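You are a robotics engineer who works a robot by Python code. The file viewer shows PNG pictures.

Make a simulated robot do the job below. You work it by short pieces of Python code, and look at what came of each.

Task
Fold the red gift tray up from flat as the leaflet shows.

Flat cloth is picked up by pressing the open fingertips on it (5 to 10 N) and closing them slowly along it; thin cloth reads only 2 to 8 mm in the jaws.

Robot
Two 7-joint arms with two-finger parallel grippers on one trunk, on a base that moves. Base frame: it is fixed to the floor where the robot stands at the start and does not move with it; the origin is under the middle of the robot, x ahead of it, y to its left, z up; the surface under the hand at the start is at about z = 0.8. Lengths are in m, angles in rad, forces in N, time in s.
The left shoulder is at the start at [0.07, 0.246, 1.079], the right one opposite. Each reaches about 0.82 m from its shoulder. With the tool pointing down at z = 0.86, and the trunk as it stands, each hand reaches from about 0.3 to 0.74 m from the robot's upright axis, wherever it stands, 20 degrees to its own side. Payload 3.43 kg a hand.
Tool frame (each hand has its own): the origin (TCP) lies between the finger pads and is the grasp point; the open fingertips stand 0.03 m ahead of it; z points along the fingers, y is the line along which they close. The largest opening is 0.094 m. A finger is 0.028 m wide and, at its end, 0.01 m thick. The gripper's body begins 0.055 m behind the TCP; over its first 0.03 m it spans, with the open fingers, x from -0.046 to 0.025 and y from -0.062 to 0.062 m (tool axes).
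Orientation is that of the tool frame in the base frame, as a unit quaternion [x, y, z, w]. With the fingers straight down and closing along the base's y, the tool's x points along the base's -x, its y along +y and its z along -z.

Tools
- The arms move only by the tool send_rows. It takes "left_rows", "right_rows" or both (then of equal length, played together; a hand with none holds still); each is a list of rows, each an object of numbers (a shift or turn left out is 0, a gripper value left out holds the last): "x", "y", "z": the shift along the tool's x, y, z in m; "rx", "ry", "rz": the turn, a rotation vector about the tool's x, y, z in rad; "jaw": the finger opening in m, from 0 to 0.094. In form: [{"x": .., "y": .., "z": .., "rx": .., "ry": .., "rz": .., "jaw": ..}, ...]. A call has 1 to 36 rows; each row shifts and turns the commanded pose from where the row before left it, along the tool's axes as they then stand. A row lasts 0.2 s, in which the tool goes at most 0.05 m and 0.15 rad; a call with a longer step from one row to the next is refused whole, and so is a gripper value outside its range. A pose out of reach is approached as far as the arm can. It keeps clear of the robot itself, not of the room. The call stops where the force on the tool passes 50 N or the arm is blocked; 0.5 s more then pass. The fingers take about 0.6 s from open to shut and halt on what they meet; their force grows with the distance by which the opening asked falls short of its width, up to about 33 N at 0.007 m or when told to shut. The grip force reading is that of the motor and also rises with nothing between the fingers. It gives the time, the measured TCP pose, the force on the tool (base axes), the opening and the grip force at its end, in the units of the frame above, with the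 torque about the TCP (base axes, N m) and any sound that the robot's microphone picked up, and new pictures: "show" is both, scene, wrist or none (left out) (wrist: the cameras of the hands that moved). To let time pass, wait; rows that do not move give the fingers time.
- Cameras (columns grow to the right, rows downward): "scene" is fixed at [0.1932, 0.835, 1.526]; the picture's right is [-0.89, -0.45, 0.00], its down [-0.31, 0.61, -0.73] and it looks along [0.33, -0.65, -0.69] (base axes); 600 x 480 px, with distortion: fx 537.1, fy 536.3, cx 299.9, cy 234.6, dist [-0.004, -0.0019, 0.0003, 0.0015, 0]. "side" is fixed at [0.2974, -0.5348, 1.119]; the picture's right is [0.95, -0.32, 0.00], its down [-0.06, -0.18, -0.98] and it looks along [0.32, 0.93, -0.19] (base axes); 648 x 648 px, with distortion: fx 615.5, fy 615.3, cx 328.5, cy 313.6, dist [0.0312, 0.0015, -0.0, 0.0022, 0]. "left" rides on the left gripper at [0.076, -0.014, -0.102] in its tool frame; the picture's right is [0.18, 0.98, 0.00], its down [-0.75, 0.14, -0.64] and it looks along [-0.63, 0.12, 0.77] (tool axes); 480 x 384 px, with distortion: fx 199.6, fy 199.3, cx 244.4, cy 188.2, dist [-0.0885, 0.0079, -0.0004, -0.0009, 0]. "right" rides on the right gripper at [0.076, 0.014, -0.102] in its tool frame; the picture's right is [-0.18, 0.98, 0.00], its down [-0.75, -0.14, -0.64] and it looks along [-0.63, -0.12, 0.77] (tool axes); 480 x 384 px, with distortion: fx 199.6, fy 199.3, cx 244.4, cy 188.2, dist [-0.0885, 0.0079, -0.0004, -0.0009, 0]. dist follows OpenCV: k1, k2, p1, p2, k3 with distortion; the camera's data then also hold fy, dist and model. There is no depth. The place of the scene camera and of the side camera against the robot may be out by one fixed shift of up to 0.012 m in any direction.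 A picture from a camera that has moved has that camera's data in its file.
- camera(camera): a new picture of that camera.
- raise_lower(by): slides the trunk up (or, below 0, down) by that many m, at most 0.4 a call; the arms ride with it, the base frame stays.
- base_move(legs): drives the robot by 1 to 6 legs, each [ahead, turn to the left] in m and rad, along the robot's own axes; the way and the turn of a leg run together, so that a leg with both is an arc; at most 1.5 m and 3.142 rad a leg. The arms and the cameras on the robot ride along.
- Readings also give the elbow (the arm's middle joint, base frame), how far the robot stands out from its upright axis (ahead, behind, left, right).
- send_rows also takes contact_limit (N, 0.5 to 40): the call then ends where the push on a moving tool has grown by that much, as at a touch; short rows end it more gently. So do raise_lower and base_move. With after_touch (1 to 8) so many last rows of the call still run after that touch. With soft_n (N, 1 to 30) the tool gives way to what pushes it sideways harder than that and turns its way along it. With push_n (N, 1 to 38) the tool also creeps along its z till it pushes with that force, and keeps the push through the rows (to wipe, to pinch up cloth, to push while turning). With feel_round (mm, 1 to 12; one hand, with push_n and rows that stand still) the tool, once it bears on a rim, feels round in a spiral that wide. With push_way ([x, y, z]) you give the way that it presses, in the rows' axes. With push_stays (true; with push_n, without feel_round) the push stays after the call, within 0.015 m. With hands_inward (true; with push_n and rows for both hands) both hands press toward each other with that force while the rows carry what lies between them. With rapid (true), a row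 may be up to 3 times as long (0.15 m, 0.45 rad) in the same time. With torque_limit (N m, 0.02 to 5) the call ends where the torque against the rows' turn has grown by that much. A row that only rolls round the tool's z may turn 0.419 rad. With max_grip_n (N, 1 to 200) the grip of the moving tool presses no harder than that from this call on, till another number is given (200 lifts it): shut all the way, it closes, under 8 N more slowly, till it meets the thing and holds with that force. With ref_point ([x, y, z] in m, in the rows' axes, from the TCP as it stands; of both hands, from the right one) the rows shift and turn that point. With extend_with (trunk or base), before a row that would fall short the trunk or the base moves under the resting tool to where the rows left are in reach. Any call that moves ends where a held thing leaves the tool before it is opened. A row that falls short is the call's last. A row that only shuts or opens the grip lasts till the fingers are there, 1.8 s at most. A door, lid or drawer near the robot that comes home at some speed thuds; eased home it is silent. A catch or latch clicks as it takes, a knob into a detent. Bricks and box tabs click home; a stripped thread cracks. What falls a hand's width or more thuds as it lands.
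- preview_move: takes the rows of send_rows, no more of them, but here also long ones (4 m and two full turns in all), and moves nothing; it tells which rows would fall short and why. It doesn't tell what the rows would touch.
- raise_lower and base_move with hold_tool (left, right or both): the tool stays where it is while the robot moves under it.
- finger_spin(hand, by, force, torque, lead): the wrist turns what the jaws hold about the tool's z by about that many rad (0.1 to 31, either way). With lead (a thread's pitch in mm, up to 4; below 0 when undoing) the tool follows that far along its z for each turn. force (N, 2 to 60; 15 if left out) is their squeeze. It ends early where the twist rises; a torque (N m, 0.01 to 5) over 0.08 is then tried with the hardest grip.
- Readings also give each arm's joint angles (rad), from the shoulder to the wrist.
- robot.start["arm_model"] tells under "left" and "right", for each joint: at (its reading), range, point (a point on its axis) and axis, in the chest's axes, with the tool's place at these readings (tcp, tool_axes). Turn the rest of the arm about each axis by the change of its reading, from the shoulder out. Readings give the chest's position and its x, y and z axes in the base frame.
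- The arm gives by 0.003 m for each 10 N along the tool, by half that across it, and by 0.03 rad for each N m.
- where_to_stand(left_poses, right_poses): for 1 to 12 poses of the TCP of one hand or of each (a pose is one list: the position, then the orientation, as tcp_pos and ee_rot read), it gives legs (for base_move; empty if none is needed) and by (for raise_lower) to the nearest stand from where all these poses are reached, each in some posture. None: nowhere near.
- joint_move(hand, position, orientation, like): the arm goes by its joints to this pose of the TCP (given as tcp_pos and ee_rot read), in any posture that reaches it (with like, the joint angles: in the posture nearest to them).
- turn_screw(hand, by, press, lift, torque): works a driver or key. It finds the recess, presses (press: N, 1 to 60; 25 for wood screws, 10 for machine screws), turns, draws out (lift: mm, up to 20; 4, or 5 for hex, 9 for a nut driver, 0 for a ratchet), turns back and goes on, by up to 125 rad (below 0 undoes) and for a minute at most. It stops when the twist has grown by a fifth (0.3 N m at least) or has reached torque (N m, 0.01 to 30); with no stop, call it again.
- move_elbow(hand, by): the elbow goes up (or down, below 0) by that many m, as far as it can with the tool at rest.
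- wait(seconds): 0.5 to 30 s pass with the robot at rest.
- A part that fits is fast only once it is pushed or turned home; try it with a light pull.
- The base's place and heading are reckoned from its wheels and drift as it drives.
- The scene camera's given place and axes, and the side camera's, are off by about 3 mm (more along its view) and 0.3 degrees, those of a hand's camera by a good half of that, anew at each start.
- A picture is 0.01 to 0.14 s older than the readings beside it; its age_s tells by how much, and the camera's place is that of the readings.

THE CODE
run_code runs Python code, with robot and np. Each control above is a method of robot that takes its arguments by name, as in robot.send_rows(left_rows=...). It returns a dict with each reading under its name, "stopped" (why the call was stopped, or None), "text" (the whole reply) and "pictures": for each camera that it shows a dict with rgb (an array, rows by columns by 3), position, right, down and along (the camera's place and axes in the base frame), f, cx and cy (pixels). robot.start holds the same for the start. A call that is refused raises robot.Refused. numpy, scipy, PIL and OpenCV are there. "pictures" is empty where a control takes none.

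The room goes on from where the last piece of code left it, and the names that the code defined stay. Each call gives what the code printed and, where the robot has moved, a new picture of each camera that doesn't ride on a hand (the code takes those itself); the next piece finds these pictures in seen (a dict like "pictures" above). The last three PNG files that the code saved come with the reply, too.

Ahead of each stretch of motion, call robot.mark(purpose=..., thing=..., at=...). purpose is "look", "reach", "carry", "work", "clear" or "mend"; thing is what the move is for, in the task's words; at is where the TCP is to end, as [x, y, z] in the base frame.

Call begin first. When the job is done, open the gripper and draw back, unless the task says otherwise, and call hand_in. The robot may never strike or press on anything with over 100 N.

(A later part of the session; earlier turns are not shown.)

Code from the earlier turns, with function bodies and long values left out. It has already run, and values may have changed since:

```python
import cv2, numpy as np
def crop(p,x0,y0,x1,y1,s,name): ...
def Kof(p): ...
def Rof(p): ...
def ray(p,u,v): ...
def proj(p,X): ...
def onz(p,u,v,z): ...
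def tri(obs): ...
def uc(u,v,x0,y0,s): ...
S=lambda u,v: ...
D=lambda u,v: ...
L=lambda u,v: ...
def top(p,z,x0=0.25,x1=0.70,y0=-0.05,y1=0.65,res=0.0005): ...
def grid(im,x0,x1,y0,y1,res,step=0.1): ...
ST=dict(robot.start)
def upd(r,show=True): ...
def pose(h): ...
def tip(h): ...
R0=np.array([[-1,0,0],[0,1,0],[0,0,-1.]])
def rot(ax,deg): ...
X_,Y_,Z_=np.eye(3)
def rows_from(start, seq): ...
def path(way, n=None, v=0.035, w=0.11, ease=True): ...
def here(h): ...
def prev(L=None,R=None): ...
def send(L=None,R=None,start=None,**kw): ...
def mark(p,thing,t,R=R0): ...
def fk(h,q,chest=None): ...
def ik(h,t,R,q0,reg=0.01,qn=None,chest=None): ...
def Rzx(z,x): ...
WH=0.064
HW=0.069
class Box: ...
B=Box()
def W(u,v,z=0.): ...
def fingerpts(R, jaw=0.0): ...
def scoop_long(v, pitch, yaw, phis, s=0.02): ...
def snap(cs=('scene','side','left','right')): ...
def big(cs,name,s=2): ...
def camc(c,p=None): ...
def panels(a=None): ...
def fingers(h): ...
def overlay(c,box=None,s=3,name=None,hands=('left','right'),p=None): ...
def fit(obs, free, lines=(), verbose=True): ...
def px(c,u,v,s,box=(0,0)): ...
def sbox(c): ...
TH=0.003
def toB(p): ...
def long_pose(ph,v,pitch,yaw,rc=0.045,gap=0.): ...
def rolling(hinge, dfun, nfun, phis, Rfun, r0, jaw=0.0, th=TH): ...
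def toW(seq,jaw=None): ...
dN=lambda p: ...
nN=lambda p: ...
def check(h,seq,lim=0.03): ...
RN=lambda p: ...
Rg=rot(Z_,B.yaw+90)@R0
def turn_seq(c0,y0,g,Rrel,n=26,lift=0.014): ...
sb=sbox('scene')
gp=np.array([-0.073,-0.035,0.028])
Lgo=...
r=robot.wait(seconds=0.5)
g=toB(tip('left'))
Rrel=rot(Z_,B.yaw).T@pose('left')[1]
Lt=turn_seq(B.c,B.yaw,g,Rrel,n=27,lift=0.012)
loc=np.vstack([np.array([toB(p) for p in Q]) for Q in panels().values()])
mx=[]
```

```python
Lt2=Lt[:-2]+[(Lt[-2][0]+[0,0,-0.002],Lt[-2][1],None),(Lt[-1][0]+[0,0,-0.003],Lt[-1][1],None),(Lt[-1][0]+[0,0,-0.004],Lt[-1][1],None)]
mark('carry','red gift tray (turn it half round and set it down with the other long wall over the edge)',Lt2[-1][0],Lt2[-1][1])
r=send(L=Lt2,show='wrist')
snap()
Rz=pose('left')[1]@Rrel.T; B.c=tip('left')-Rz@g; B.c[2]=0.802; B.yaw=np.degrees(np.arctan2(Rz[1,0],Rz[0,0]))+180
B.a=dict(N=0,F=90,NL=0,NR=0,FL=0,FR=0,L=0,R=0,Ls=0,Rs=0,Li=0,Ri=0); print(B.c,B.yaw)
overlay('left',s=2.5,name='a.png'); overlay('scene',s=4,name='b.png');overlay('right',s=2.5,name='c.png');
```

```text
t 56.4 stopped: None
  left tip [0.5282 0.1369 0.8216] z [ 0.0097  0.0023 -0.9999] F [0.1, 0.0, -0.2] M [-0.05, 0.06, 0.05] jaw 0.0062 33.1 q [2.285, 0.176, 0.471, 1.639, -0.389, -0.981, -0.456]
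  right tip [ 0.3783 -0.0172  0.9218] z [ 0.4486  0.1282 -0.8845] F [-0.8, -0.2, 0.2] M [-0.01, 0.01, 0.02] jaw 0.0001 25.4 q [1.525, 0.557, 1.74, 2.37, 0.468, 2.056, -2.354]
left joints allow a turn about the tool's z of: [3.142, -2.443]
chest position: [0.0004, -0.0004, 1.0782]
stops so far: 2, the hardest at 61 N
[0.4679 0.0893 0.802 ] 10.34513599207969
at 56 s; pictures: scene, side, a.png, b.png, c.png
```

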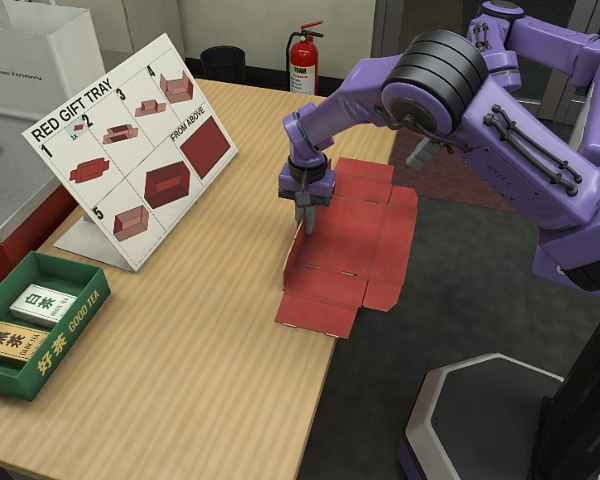

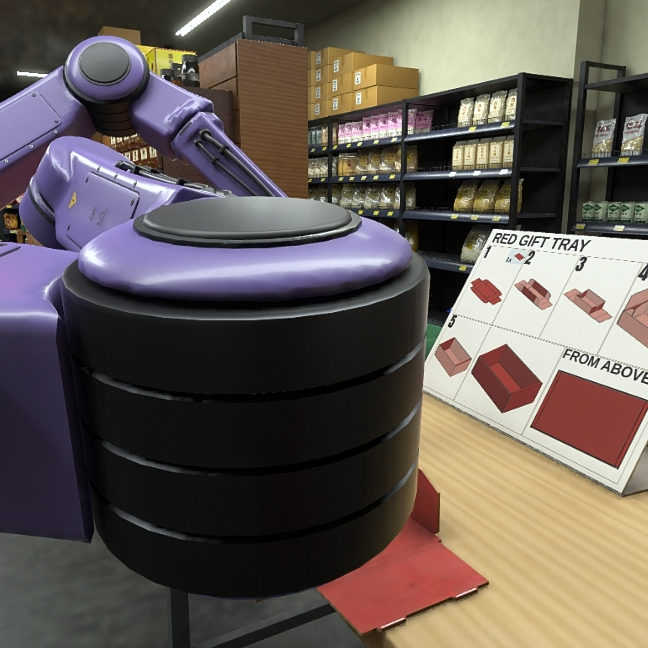

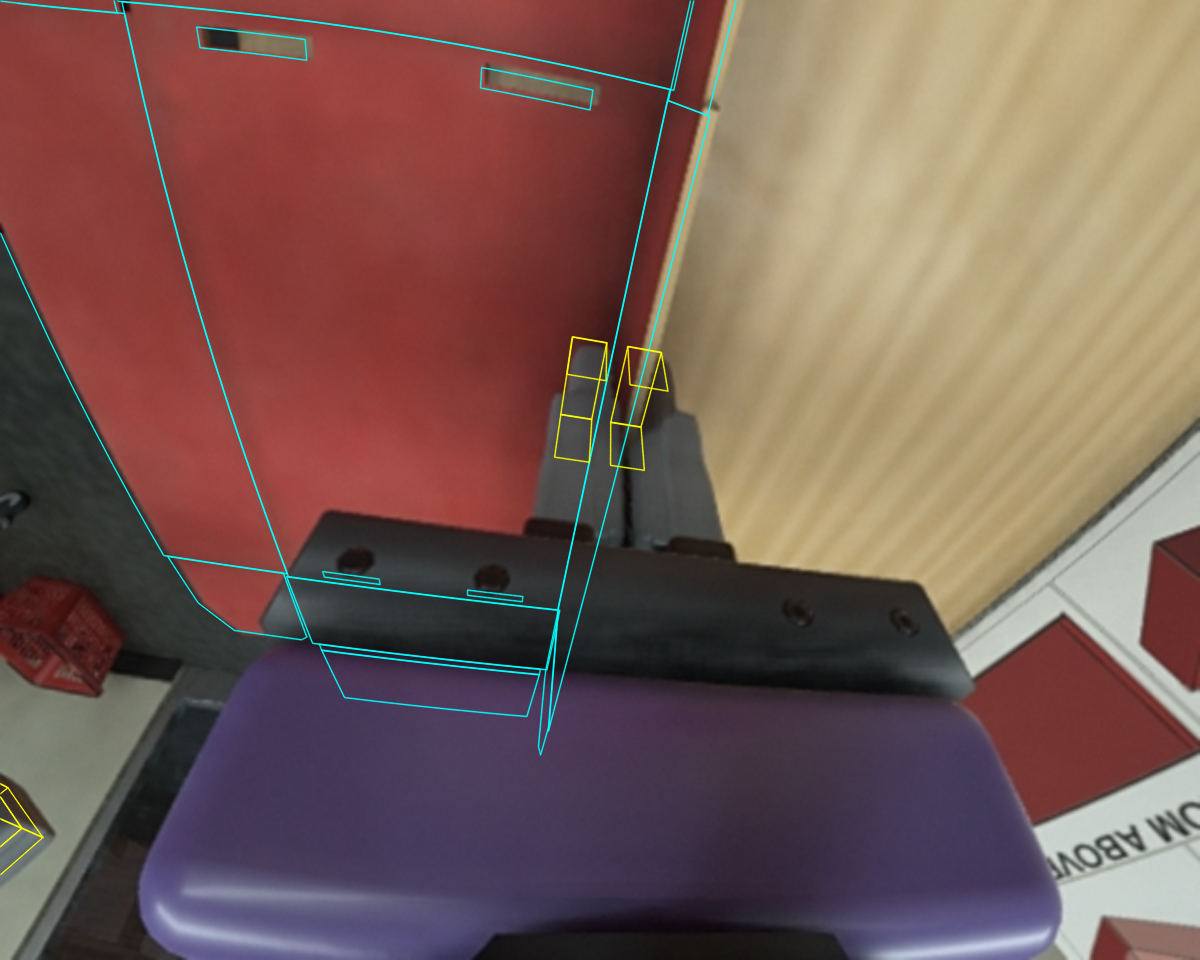

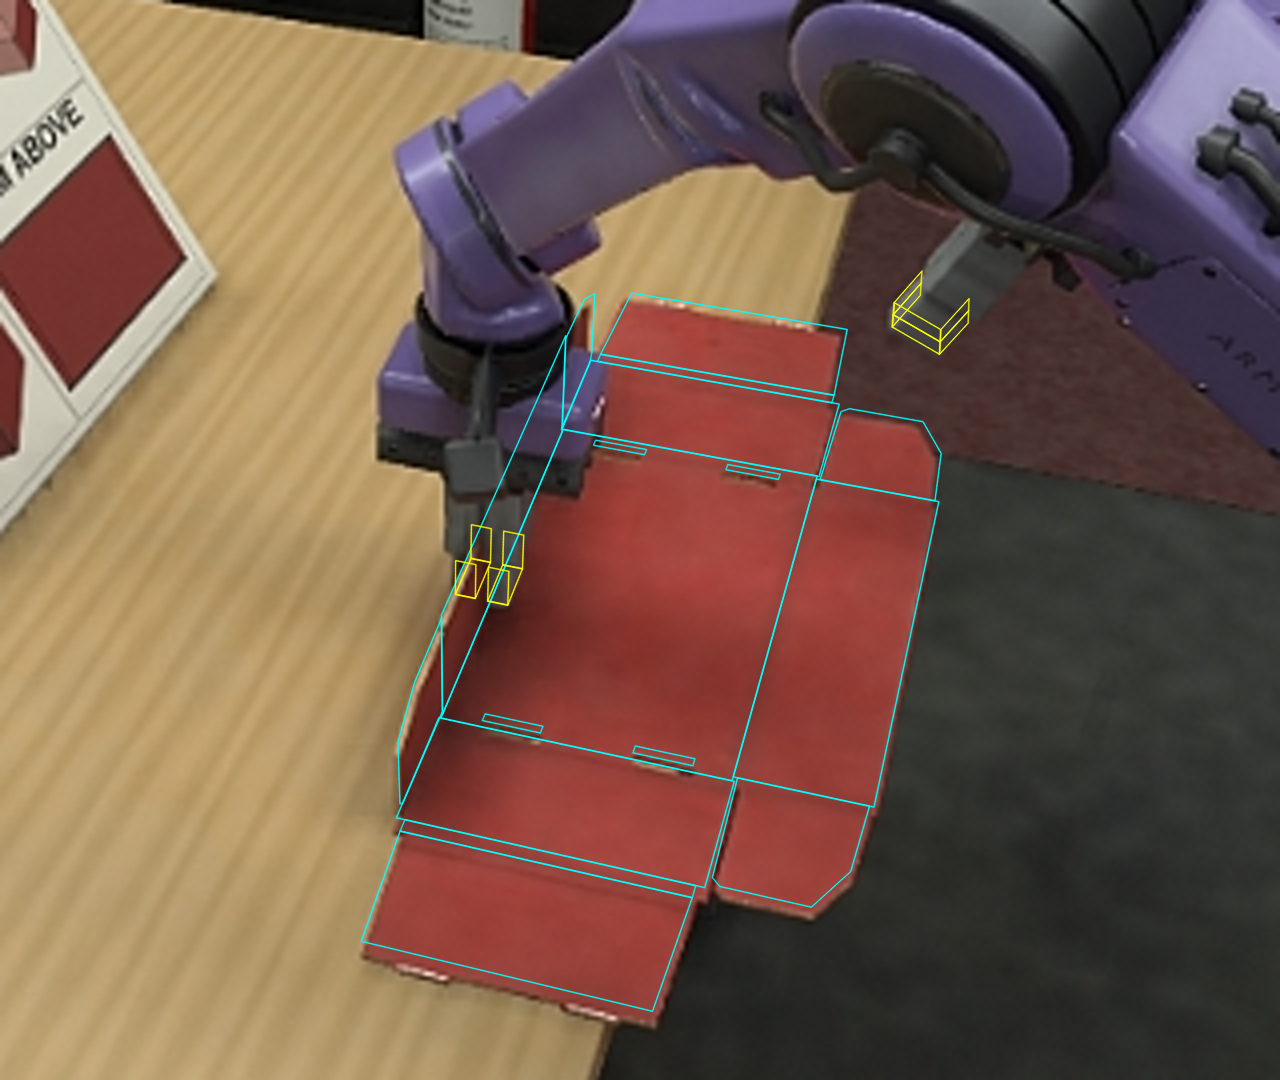

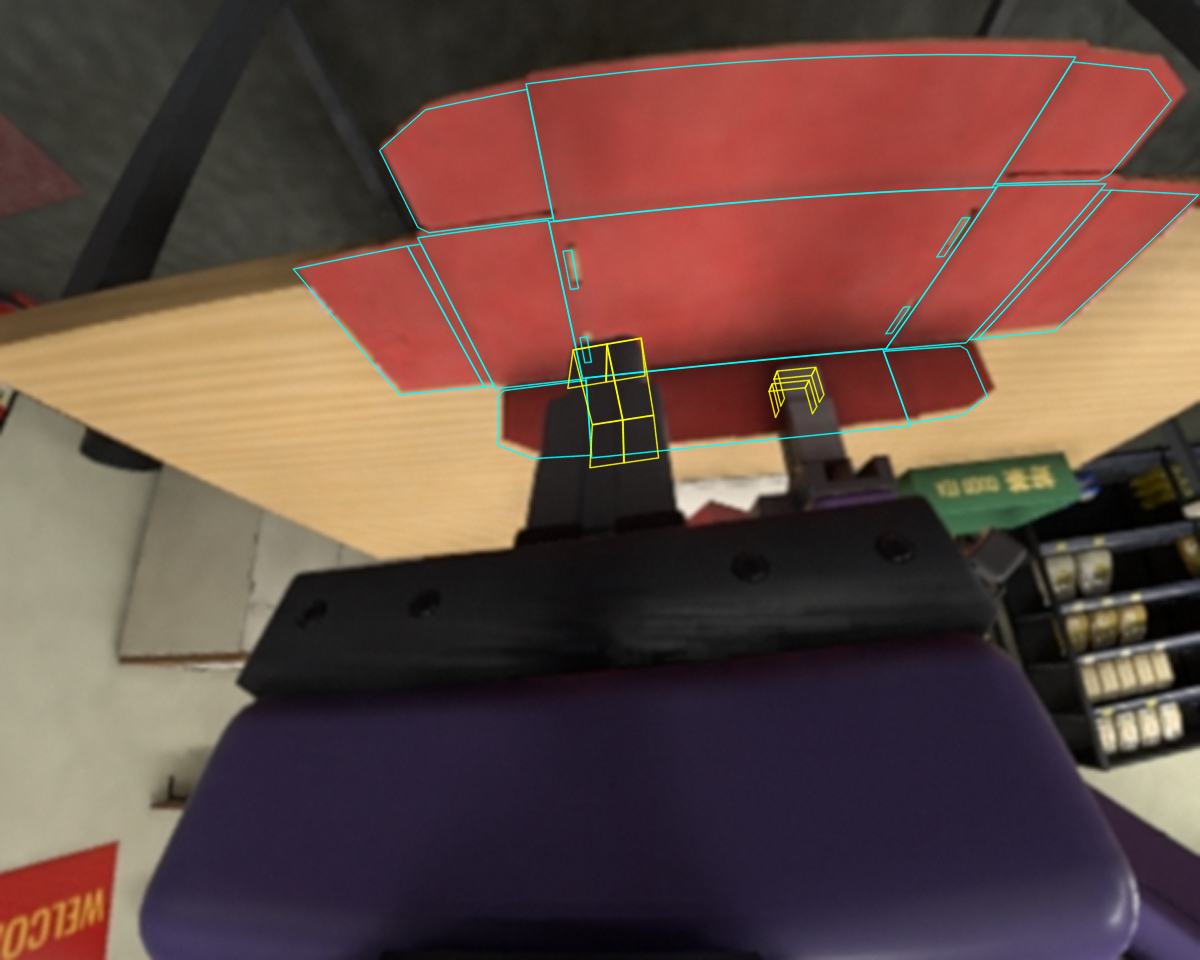

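```python
B.c=B.c+rot(Z_,B.yaw)@np.array([0.001,0.001,0])
def long_fold(v,phis,Rfun,s=0.016):
    fine=np.linspace(-20,150,341); out=[]; k=None; r=None
    for ph in fine:
        Rb=Rfun(ph); a=Rb[:,2]; C=fingerpts(Rb); d=dN(ph); n=nN(ph); hg=np.array([-HW,v,0])
        if a@n<0:
            m=np.array([-a[2],0,a[0]]); c=C[np.argmax(C@m)]; a2=a*[1,0,1]; p=d*WH+a2/np.linalg.norm(a2)*s-c*[1,0,1]-n*TH
        else:
            k2=int(np.argmax(C@n))
            if k is None: r=WH-s
            elif k2!=k: r+=(C[k2]-C[k])@d
            k=k2; p=d*(r-C[k]@d)-n*(TH+C[k]@n)
        out.append(hg+p)
    out=np.array(out)
    return [(np.array([np.interp(p,fine,out[:,i]) for i in range(3)]),Rfun(p)) for p in phis]
RN2=lambda p:rot(Z_,6)@rot(Y_,-np.interp(p,[50,130],[38,30]))@R0
phs=[-5,5,16,28,40,52,64,76,88,100,112,123,132,138]
sq=long_fold(-0.04,phs,RN2); fold2=toW(sq)
print(np.array([a[0] for a in sq]))
pre=fold2[0][0]+rot(Z_,B.yaw)@np.array([-0.024,0,0.006])
Rin=path([here('right'),(W(-0.170,-0.052,0.04),RN2(0) if 0 else rot(Z_,B.yaw)@RN2(0),0),(pre,fold2[0][1],0)],n=9)
print(np.array([toB(a[0]) for a in Rin]))
Rh=rot(Z_,B.yaw-90)@R0
Rh=rot(rot(Z_,B.yaw)@Y_,-1.5)@Rh
t0=tip('left')
Lh=[(t0,pose('left')[1],0.025),(t0,pose('left')[1],0.045),(W(0.064,0.04,0.016),Rh,0.06),(W(0.060,0.042,0.010),Rh,0.066),(W(0.058,0.043,0.006),Rh,0.066)]
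Lh+=[Lh[-1]]*4
print([toB(Lh[-1][0]+c) for c in fingerpts(Rh,0.066)])
prev(L=Lh+[Lh[-1]]*len(fold2),R=Rin+fold2)
```

```text
[[-0.1343 -0.04   -0.0295]
 [-0.1348 -0.04   -0.0184]
 [-0.1332 -0.04   -0.0062]
 [-0.1287 -0.04    0.0065]
 [-0.1218 -0.04    0.0179]
 [-0.1126 -0.04    0.0276]
 [-0.1046 -0.04    0.0338]
 [-0.0955 -0.04    0.038 ]
 [-0.0858 -0.04    0.0403]
 [-0.0759 -0.04    0.0404]
 [-0.0663 -0.04    0.0385]
 [-0.058  -0.04    0.035 ]
 [-0.0518 -0.04    0.0309]
 [-0.048  -0.04    0.0276]]
[[-0.1146 -0.0868  0.116 ]
 [-0.1321 -0.0788  0.1039]
 [-0.151  -0.0692  0.0864]
 [-0.164  -0.0609  0.0674]
 [-0.1698 -0.054   0.0472]
 [-0.1692 -0.0485  0.0257]
 [-0.1662 -0.0437  0.0019]
 [-0.1609 -0.0408 -0.017 ]
 [-0.1583 -0.04   -0.0235]]
[array([0.015 , 0.0295, 0.0049]), array([0.101 , 0.0295, 0.0071]), array([0.015 , 0.0565, 0.0049]), array([0.101 , 0.0565, 0.0071])]
right hand would fall short: row 4 (row 4: joint 4 at its end (1 is at the shoulder); short by 0.009 m and 0.017 rad; another posture of the arm reaches the last pose; with extend_with the robot looks for a place from which the rows are in reach)
at 56 s; pictures: scene, side
```

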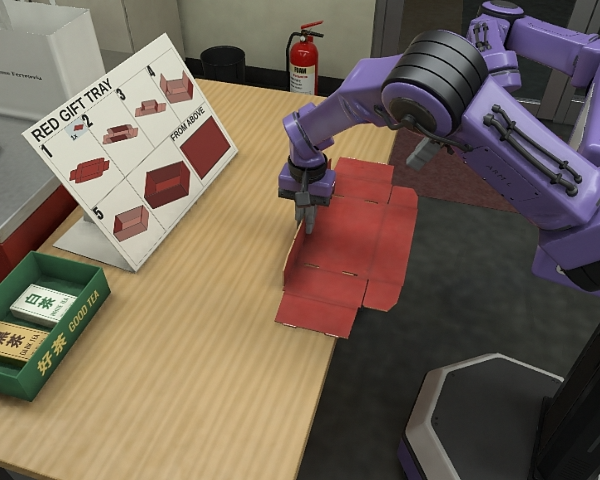

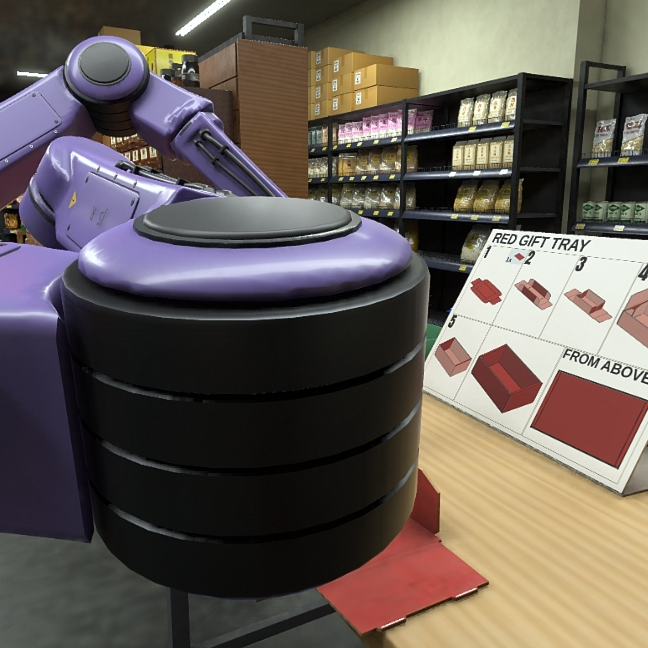

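```python
Rin=path([here('right'),(W(-0.135,-0.058,0.085),rot(Z_,B.yaw+3)@rot(Y_,-30)@R0,0),(W(-0.163,-0.038,0.03),rot(Z_,B.yaw+4)@rot(Y_,-35)@R0,0),(pre,fold2[0][1],0)],n=9)
print(np.array([toB(a[0]) for a in Rin])); check('right',Rin,0.04); check('left',Lh)
rr=prev(L=Lh+[Lh[-1]]*len(fold2),R=Rin+fold2)
if 'every row' in rr['text']:
    mark('reach','red gift tray (second long wall; other hand to the base panel)',pre,fold2[0][1])
    r=send(L=Lh,R=Rin)
    if not r['stopped']:
        mark('work','red gift tray (hold the base panel down)',W(0.058,0.043,0),Rh)
        r=upd(robot.send_rows(left_rows=[{}]*5,push_n=20,push_stays=True))
    snap(); B.a['F']=81
    overlay('left',s=2.5,name='a.png'); overlay('scene',s=4,name='b.png');overlay('right',s=2.5,name='c.png');
```

```text
[[-0.1115 -0.0853  0.1163]
 [-0.1209 -0.0731  0.1051]
 [-0.1328 -0.06    0.0884]
 [-0.1458 -0.0496  0.0695]
 [-0.1586 -0.0409  0.0483]
 [-0.163  -0.038   0.0259]
 [-0.1623 -0.0383  0.002 ]
 [-0.1597 -0.0394 -0.017 ]
 [-0.1583 -0.04   -0.0235]]
right steps mm [ 6 19 24 25 26 23 24 19  7]
left steps mm [0 0 7 7 5 0 0 0 0]
every row is in reach
t 59.4 stopped: None
  left tip [0.5187 0.1424 0.809 ] z [ 0.0295  0.0041 -0.9996] F [-0.5, 0.4, -0.2] M [0.0, 0.0, -0.02] jaw 0.0656 0.1 q [2.288, 0.178, 0.442, 1.702, -0.449, -0.888, -0.459]
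  right tip [0.3192 0.0214 0.7795] z [ 0.5937  0.1748 -0.7855] F [0.5, -0.1, -0.3] M [-0.01, 0.0, -0.02] jaw 0.0001 26.1 q [1.389, 0.298, 1.185, 2.386, -0.157, 1.986, -1.887]
left joints allow a turn about the tool's z of: [3.142, -2.443]
right joints allow a turn about the tool's z of: [4.189, -2.094]
chest position: [-0.0001, 0.0003, 1.0805]
stops so far: 2, the hardest at 61 N
t 60.5 stopped: None
  left tip [0.5172 0.143  0.8023] z [ 0.0154  0.0028 -0.9999] F [1.3, 2.4, 19.6] M [-0.04, 0.64, 0.0] jaw 0.0653 0.1 q [2.262, 0.176, 0.443, 1.679, -0.442, -0.895, -0.469]
  right tip [0.3174 0.0208 0.7806] z [ 0.5928  0.1779 -0.7854] F [-0.9, -0.1, -0.6] M [0.03, 0.03, -0.01] jaw 0.0001 26.1 q [1.389, 0.298, 1.185, 2.386, -0.159, 1.984, -1.887]
left joints allow a turn about the tool's z of: [2.967, -2.443]
chest position: [-0.0026, 0.0001, 1.0822]
stops so far: 2, the hardest at 61 N
at 61 s; pictures: scene, side, a.png, b.png, c.png
```

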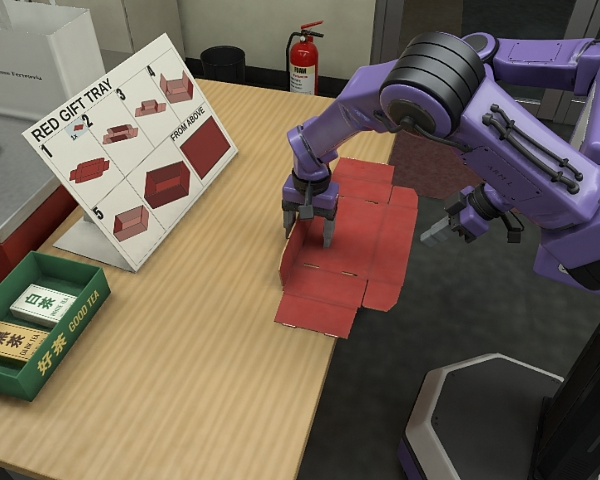

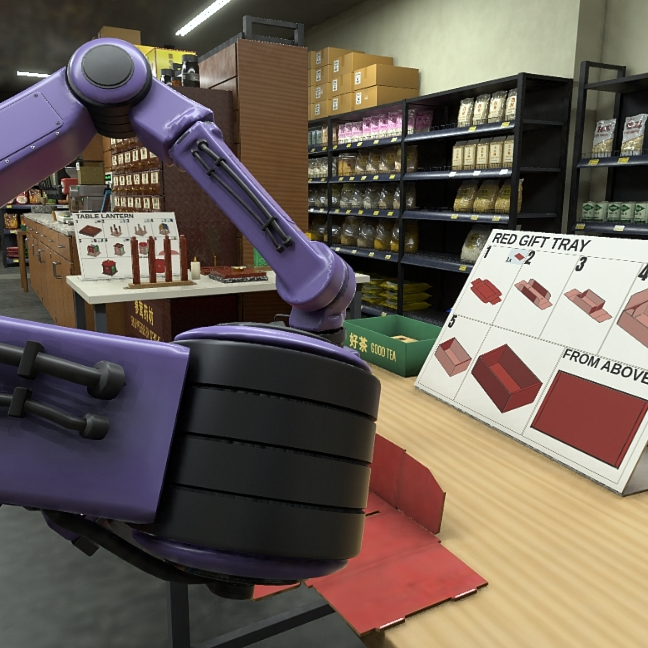

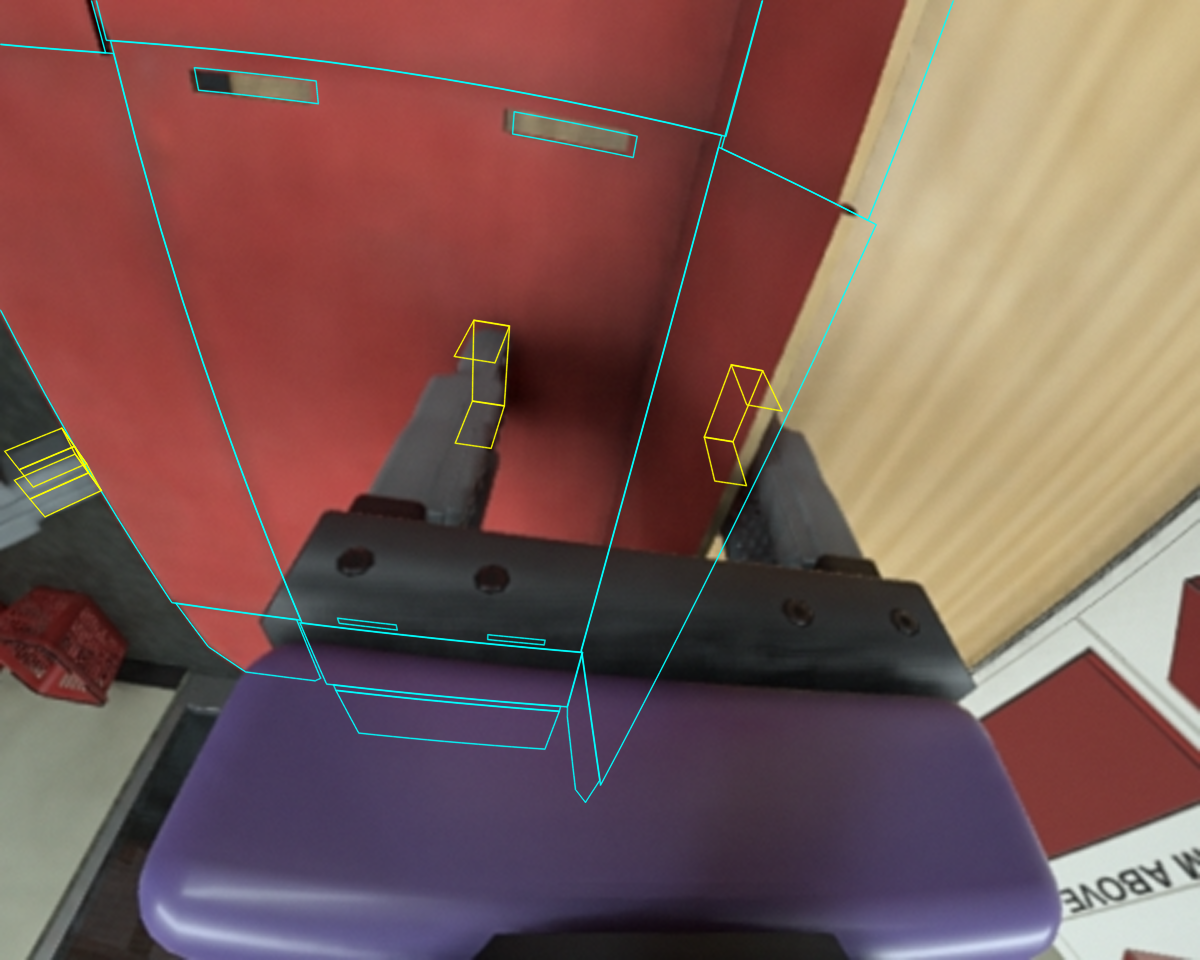

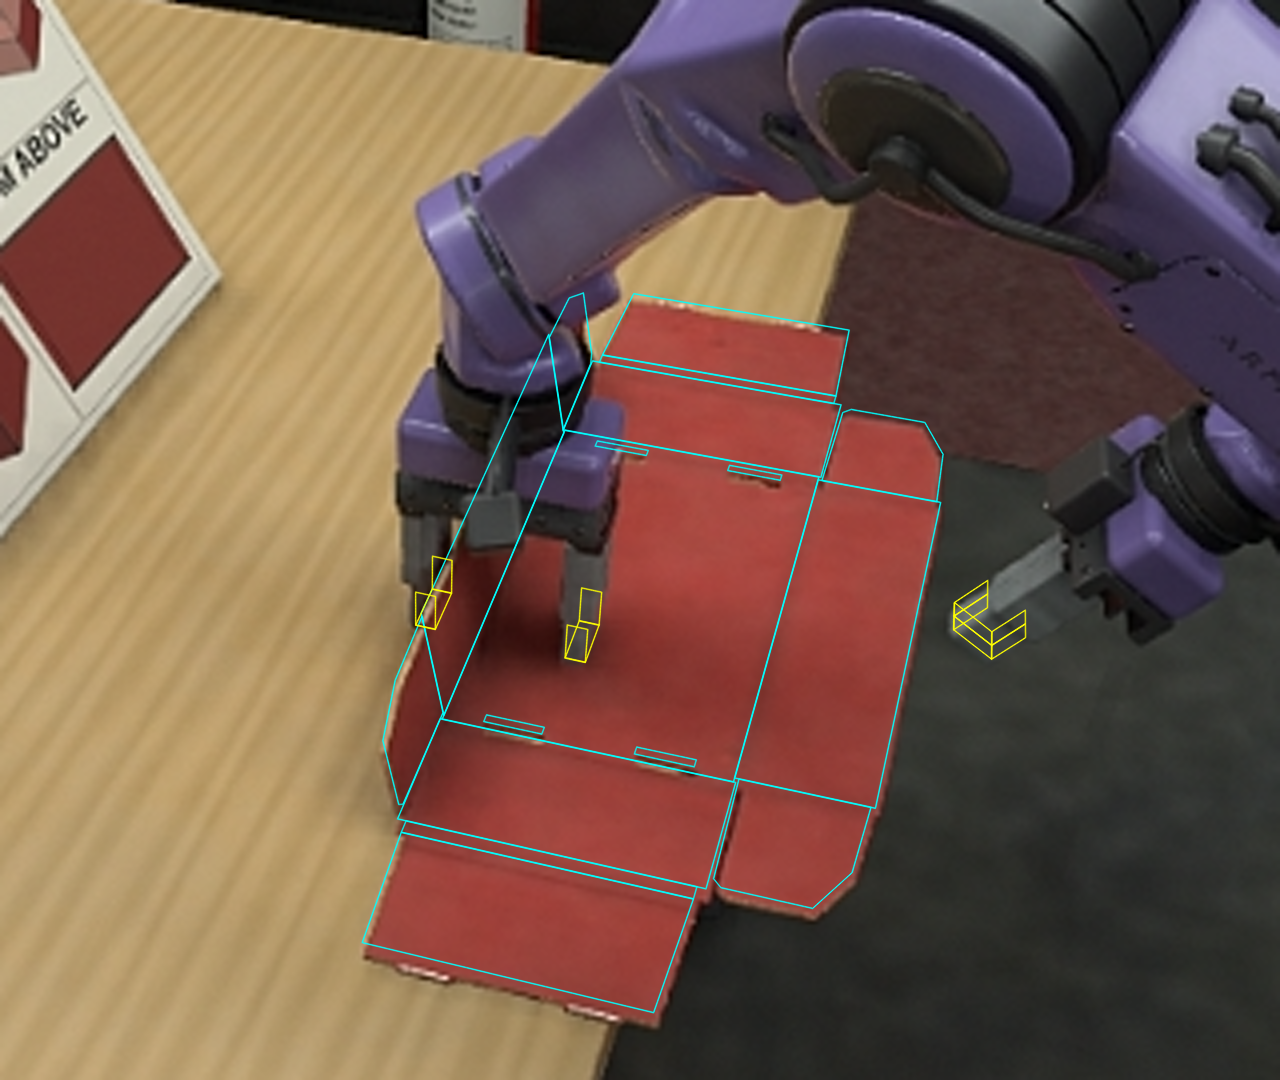

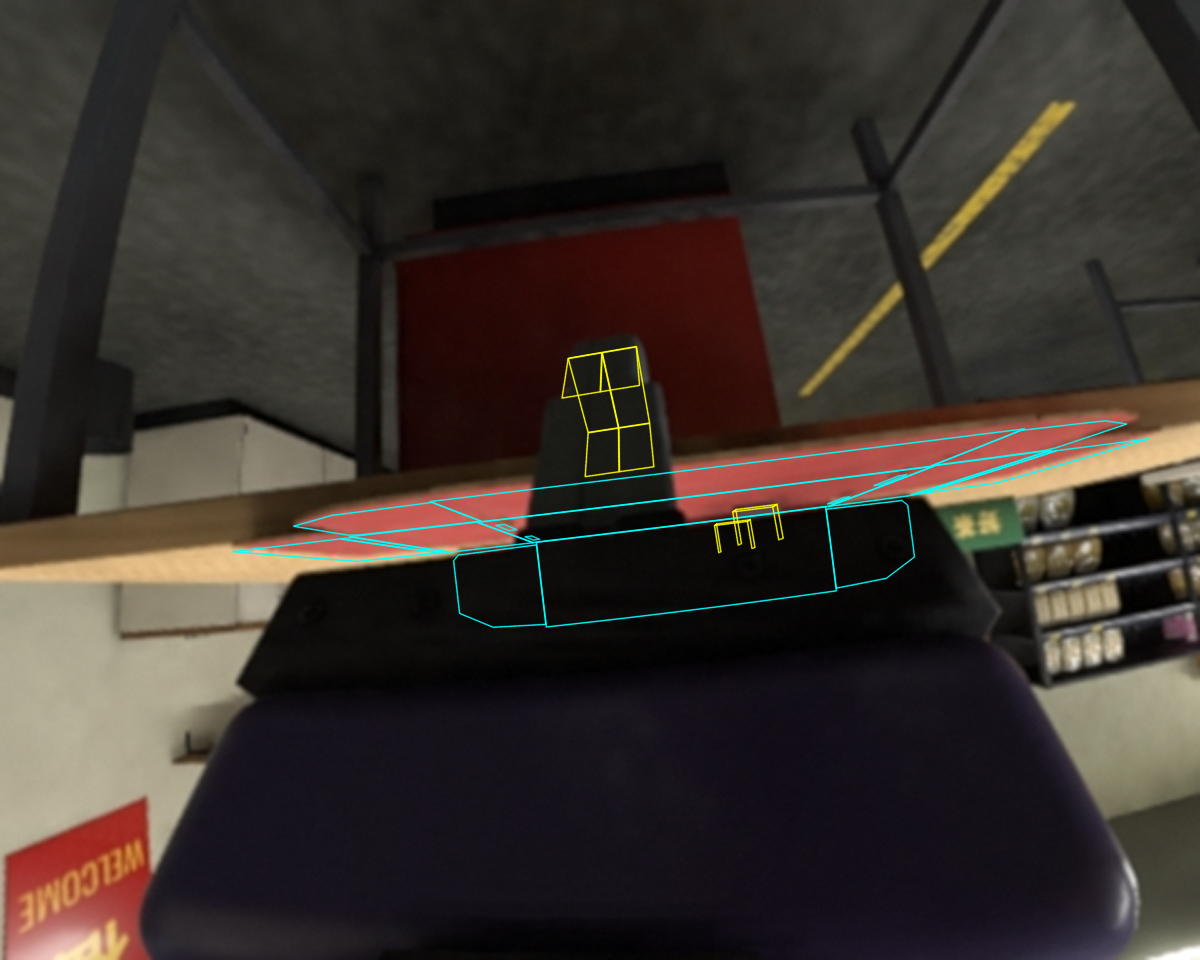

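```python
B.c=B.c+rot(Z_,B.yaw)@np.array([-0.001,0.0005,0]); B.a['F']=83
phs=[-5,5,16,28,40,52,64,76,88,100,112,122,130,135]
fold2=toW(long_fold(-0.04,phs,RN2))
fold2=[((tip('right')+fold2[0][0])/2+[0,0,-0.002],fold2[0][1],None)]+fold2
check('right',fold2)
mark('work','red gift tray (fold the second long wall up and overbend it)',toW(long_fold(-0.04,[143],RN2))[0][0],fold2[-1][1])
r=send(R=fold2)
if not r['stopped']:
    last=toW(long_fold(-0.04,[137,139,141,143,145,147,149],RN2))
    r=send(R=last,contact_limit=6)
snap(); B.a['N']=143
overlay('left',s=2.5,name='a.png'); overlay('scene',s=4,name='b.png');
print([toB(tip('right')+c) for c in fingerpts(pose('right')[1])])
```

```text
right steps mm [14 13 11 12 13 13 13 10 10 10 10 10  8  7  4]
t 63.9 stopped: None
  left tip [0.5173 0.1428 0.8024] z [ 0.0169  0.0015 -0.9999] F [2.2, 2.7, 18.8] M [-0.03, 0.61, 0.0] jaw 0.0652 0.1 q [2.271, 0.18, 0.445, 1.681, -0.436, -0.902, -0.468]
  right tip [0.4247 0.0426 0.8331] z [ 0.4817  0.1388 -0.8653] F [-4.9, 0.0, 1.0] M [-0.01, 0.07, 0.0] jaw 0.0001 26.0 q [1.424, 0.367, 1.518, 2.1, 0.312, 1.81, -2.227]
right joints allow a turn about the tool's z of: [4.887, -1.571]
chest position: [-0.0022, -0.001, 1.0767]
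stops so far: 2, the hardest at 61 N
t 65.7 stopped: stopped in row 6 (right hand): the force on the tool changed by as much as was asked; the commanded pose now lies on the row's line, as far along as the tool got
  left tip [0.5174 0.1428 0.8024] z [ 0.0184  0.0003 -0.9998] F [4.1, 1.9, 19.4] M [-0.09, 0.69, 0.0] jaw 0.065 0.1 q [2.271, 0.18, 0.445, 1.679, -0.436, -0.904, -0.469]
  right tip [0.4286 0.043  0.829 ] z [ 0.4764  0.1365 -0.8686] F [-3.6, -0.3, 3.1] M [-0.01, 0.06, 0.01] jaw 0.0001 26.1 q [1.421, 0.363, 1.515, 2.079, 0.323, 1.792, -2.232]
right joints allow a turn about the tool's z of: [4.887, -1.571]
chest position: [-0.0025, -0.0011, 1.0766]
stops so far: 2, the hardest at 61 N
stopped in row 6 (right hand): the force on the tool changed by as much as was asked; the commanded pose now lies on the row's line, as far along as the tool got
[array([-0.0343, -0.0487,  0.0338]), array([-0.0364, -0.0288,  0.0337]), array([-0.0576, -0.0511,  0.0204]), array([-0.0597, -0.0312,  0.0203])]
at 66 s; pictures: scene, side, a.png, b.png
```

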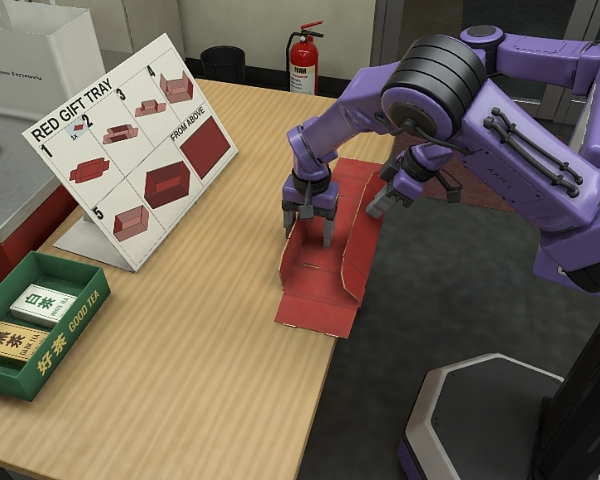

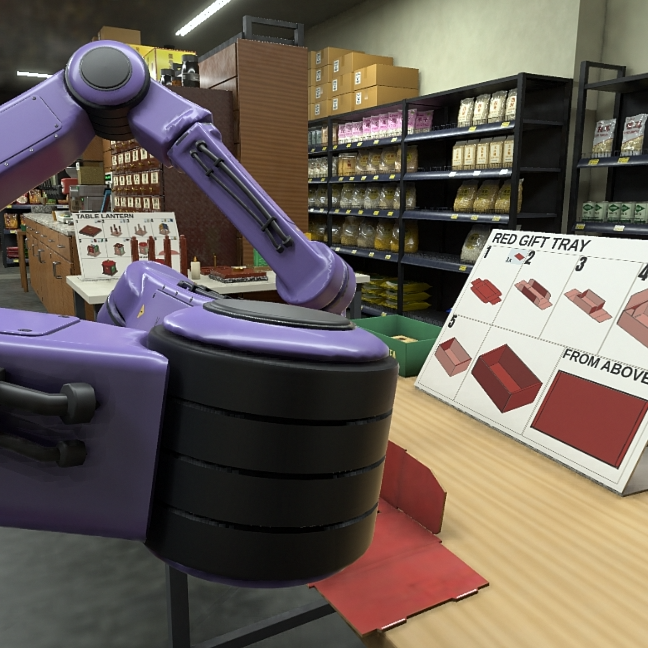

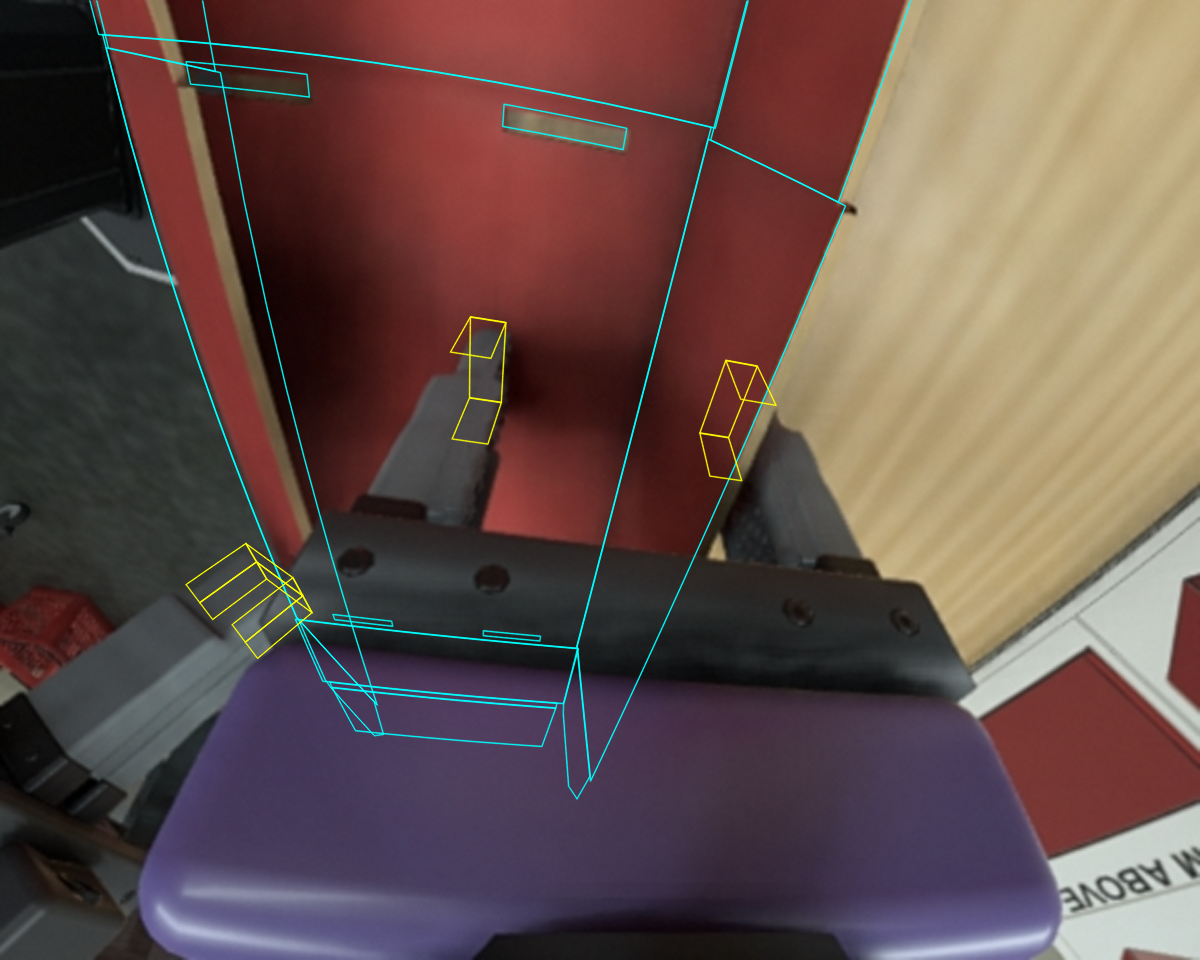

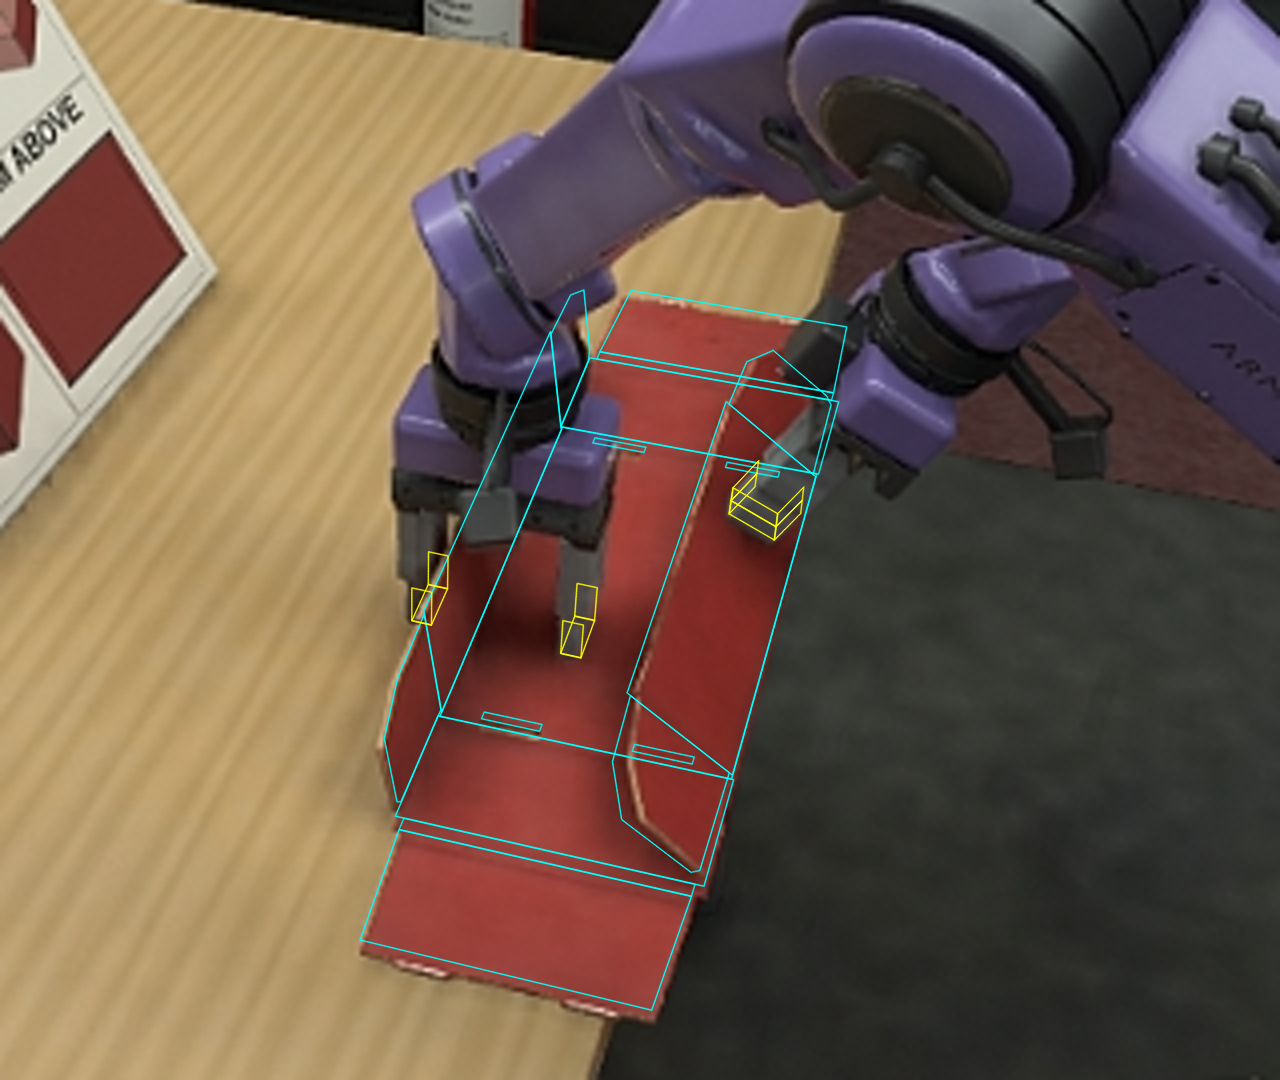

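```python
fit([('left','N',2,*px('left',192,82,2.5))],['N'])
Rr=pose('right')[1]; way=Rr.T@(rot(Z_,B.yaw)@nN(141))
mark('work','red gift tray (hold the second long wall overbent so the crease sets)',tip('right'),Rr)
r=upd(robot.send_rows(right_rows=[{}]*5,push_n=8,push_way=[float(a) for a in way]))
r=robot.wait(seconds=11); upd(r)
snap(); overlay('left',s=2.5,name='a.png'); print([toB(tip('right')+c) for c in fingerpts(pose('right')[1])])
```

```text
{'N': np.float64(139.0)} rms mm 0.85
t 66.8 stopped: None
  left tip [0.5173 0.1428 0.8024] z [ 0.0169  0.0015 -0.9999] F [2.3, 2.6, 21.1] M [-0.08, 0.67, -0.01] jaw 0.065 0.0 q [2.269, 0.18, 0.445, 1.679, -0.436, -0.904, -0.469]
  right tip [0.4296 0.0431 0.8294] z [ 0.478   0.1393 -0.8673] F [-5.6, 0.0, 2.8] M [0.0, 0.03, -0.01] jaw 0.0001 25.6 q [1.419, 0.365, 1.513, 2.079, 0.321, 1.787, -2.232]
right joints allow a turn about the tool's z of: [4.887, -1.571]
chest position: [-0.0027, -0.001, 1.0767]
stops so far: 2, the hardest at 61 N
t 77.8 stopped: None
  left tip [0.5174 0.1427 0.8024] z [ 0.0169  0.0015 -0.9999] F [2.9, 1.3, 20.2] M [-0.04, 0.65, -0.01] jaw 0.065 0.1 q [2.271, 0.18, 0.445, 1.679, -0.436, -0.904, -0.469]
  right tip [0.4298 0.0429 0.8295] z [ 0.478   0.1393 -0.8673] F [-5.4, 0.5, 2.9] M [-0.03, 0.02, 0.01] jaw 0.0001 25.8 q [1.419, 0.365, 1.513, 2.079, 0.321, 1.785, -2.232]
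chest position: [-0.0026, -0.001, 1.0767]
stops so far: 2, the hardest at 61 N
[array([-0.0331, -0.049 ,  0.0342]), array([-0.0352, -0.0291,  0.0342]), array([-0.0564, -0.0515,  0.0208]), array([-0.0585, -0.0316,  0.0207])]
at 78 s; pictures: scene, side, a.png
```

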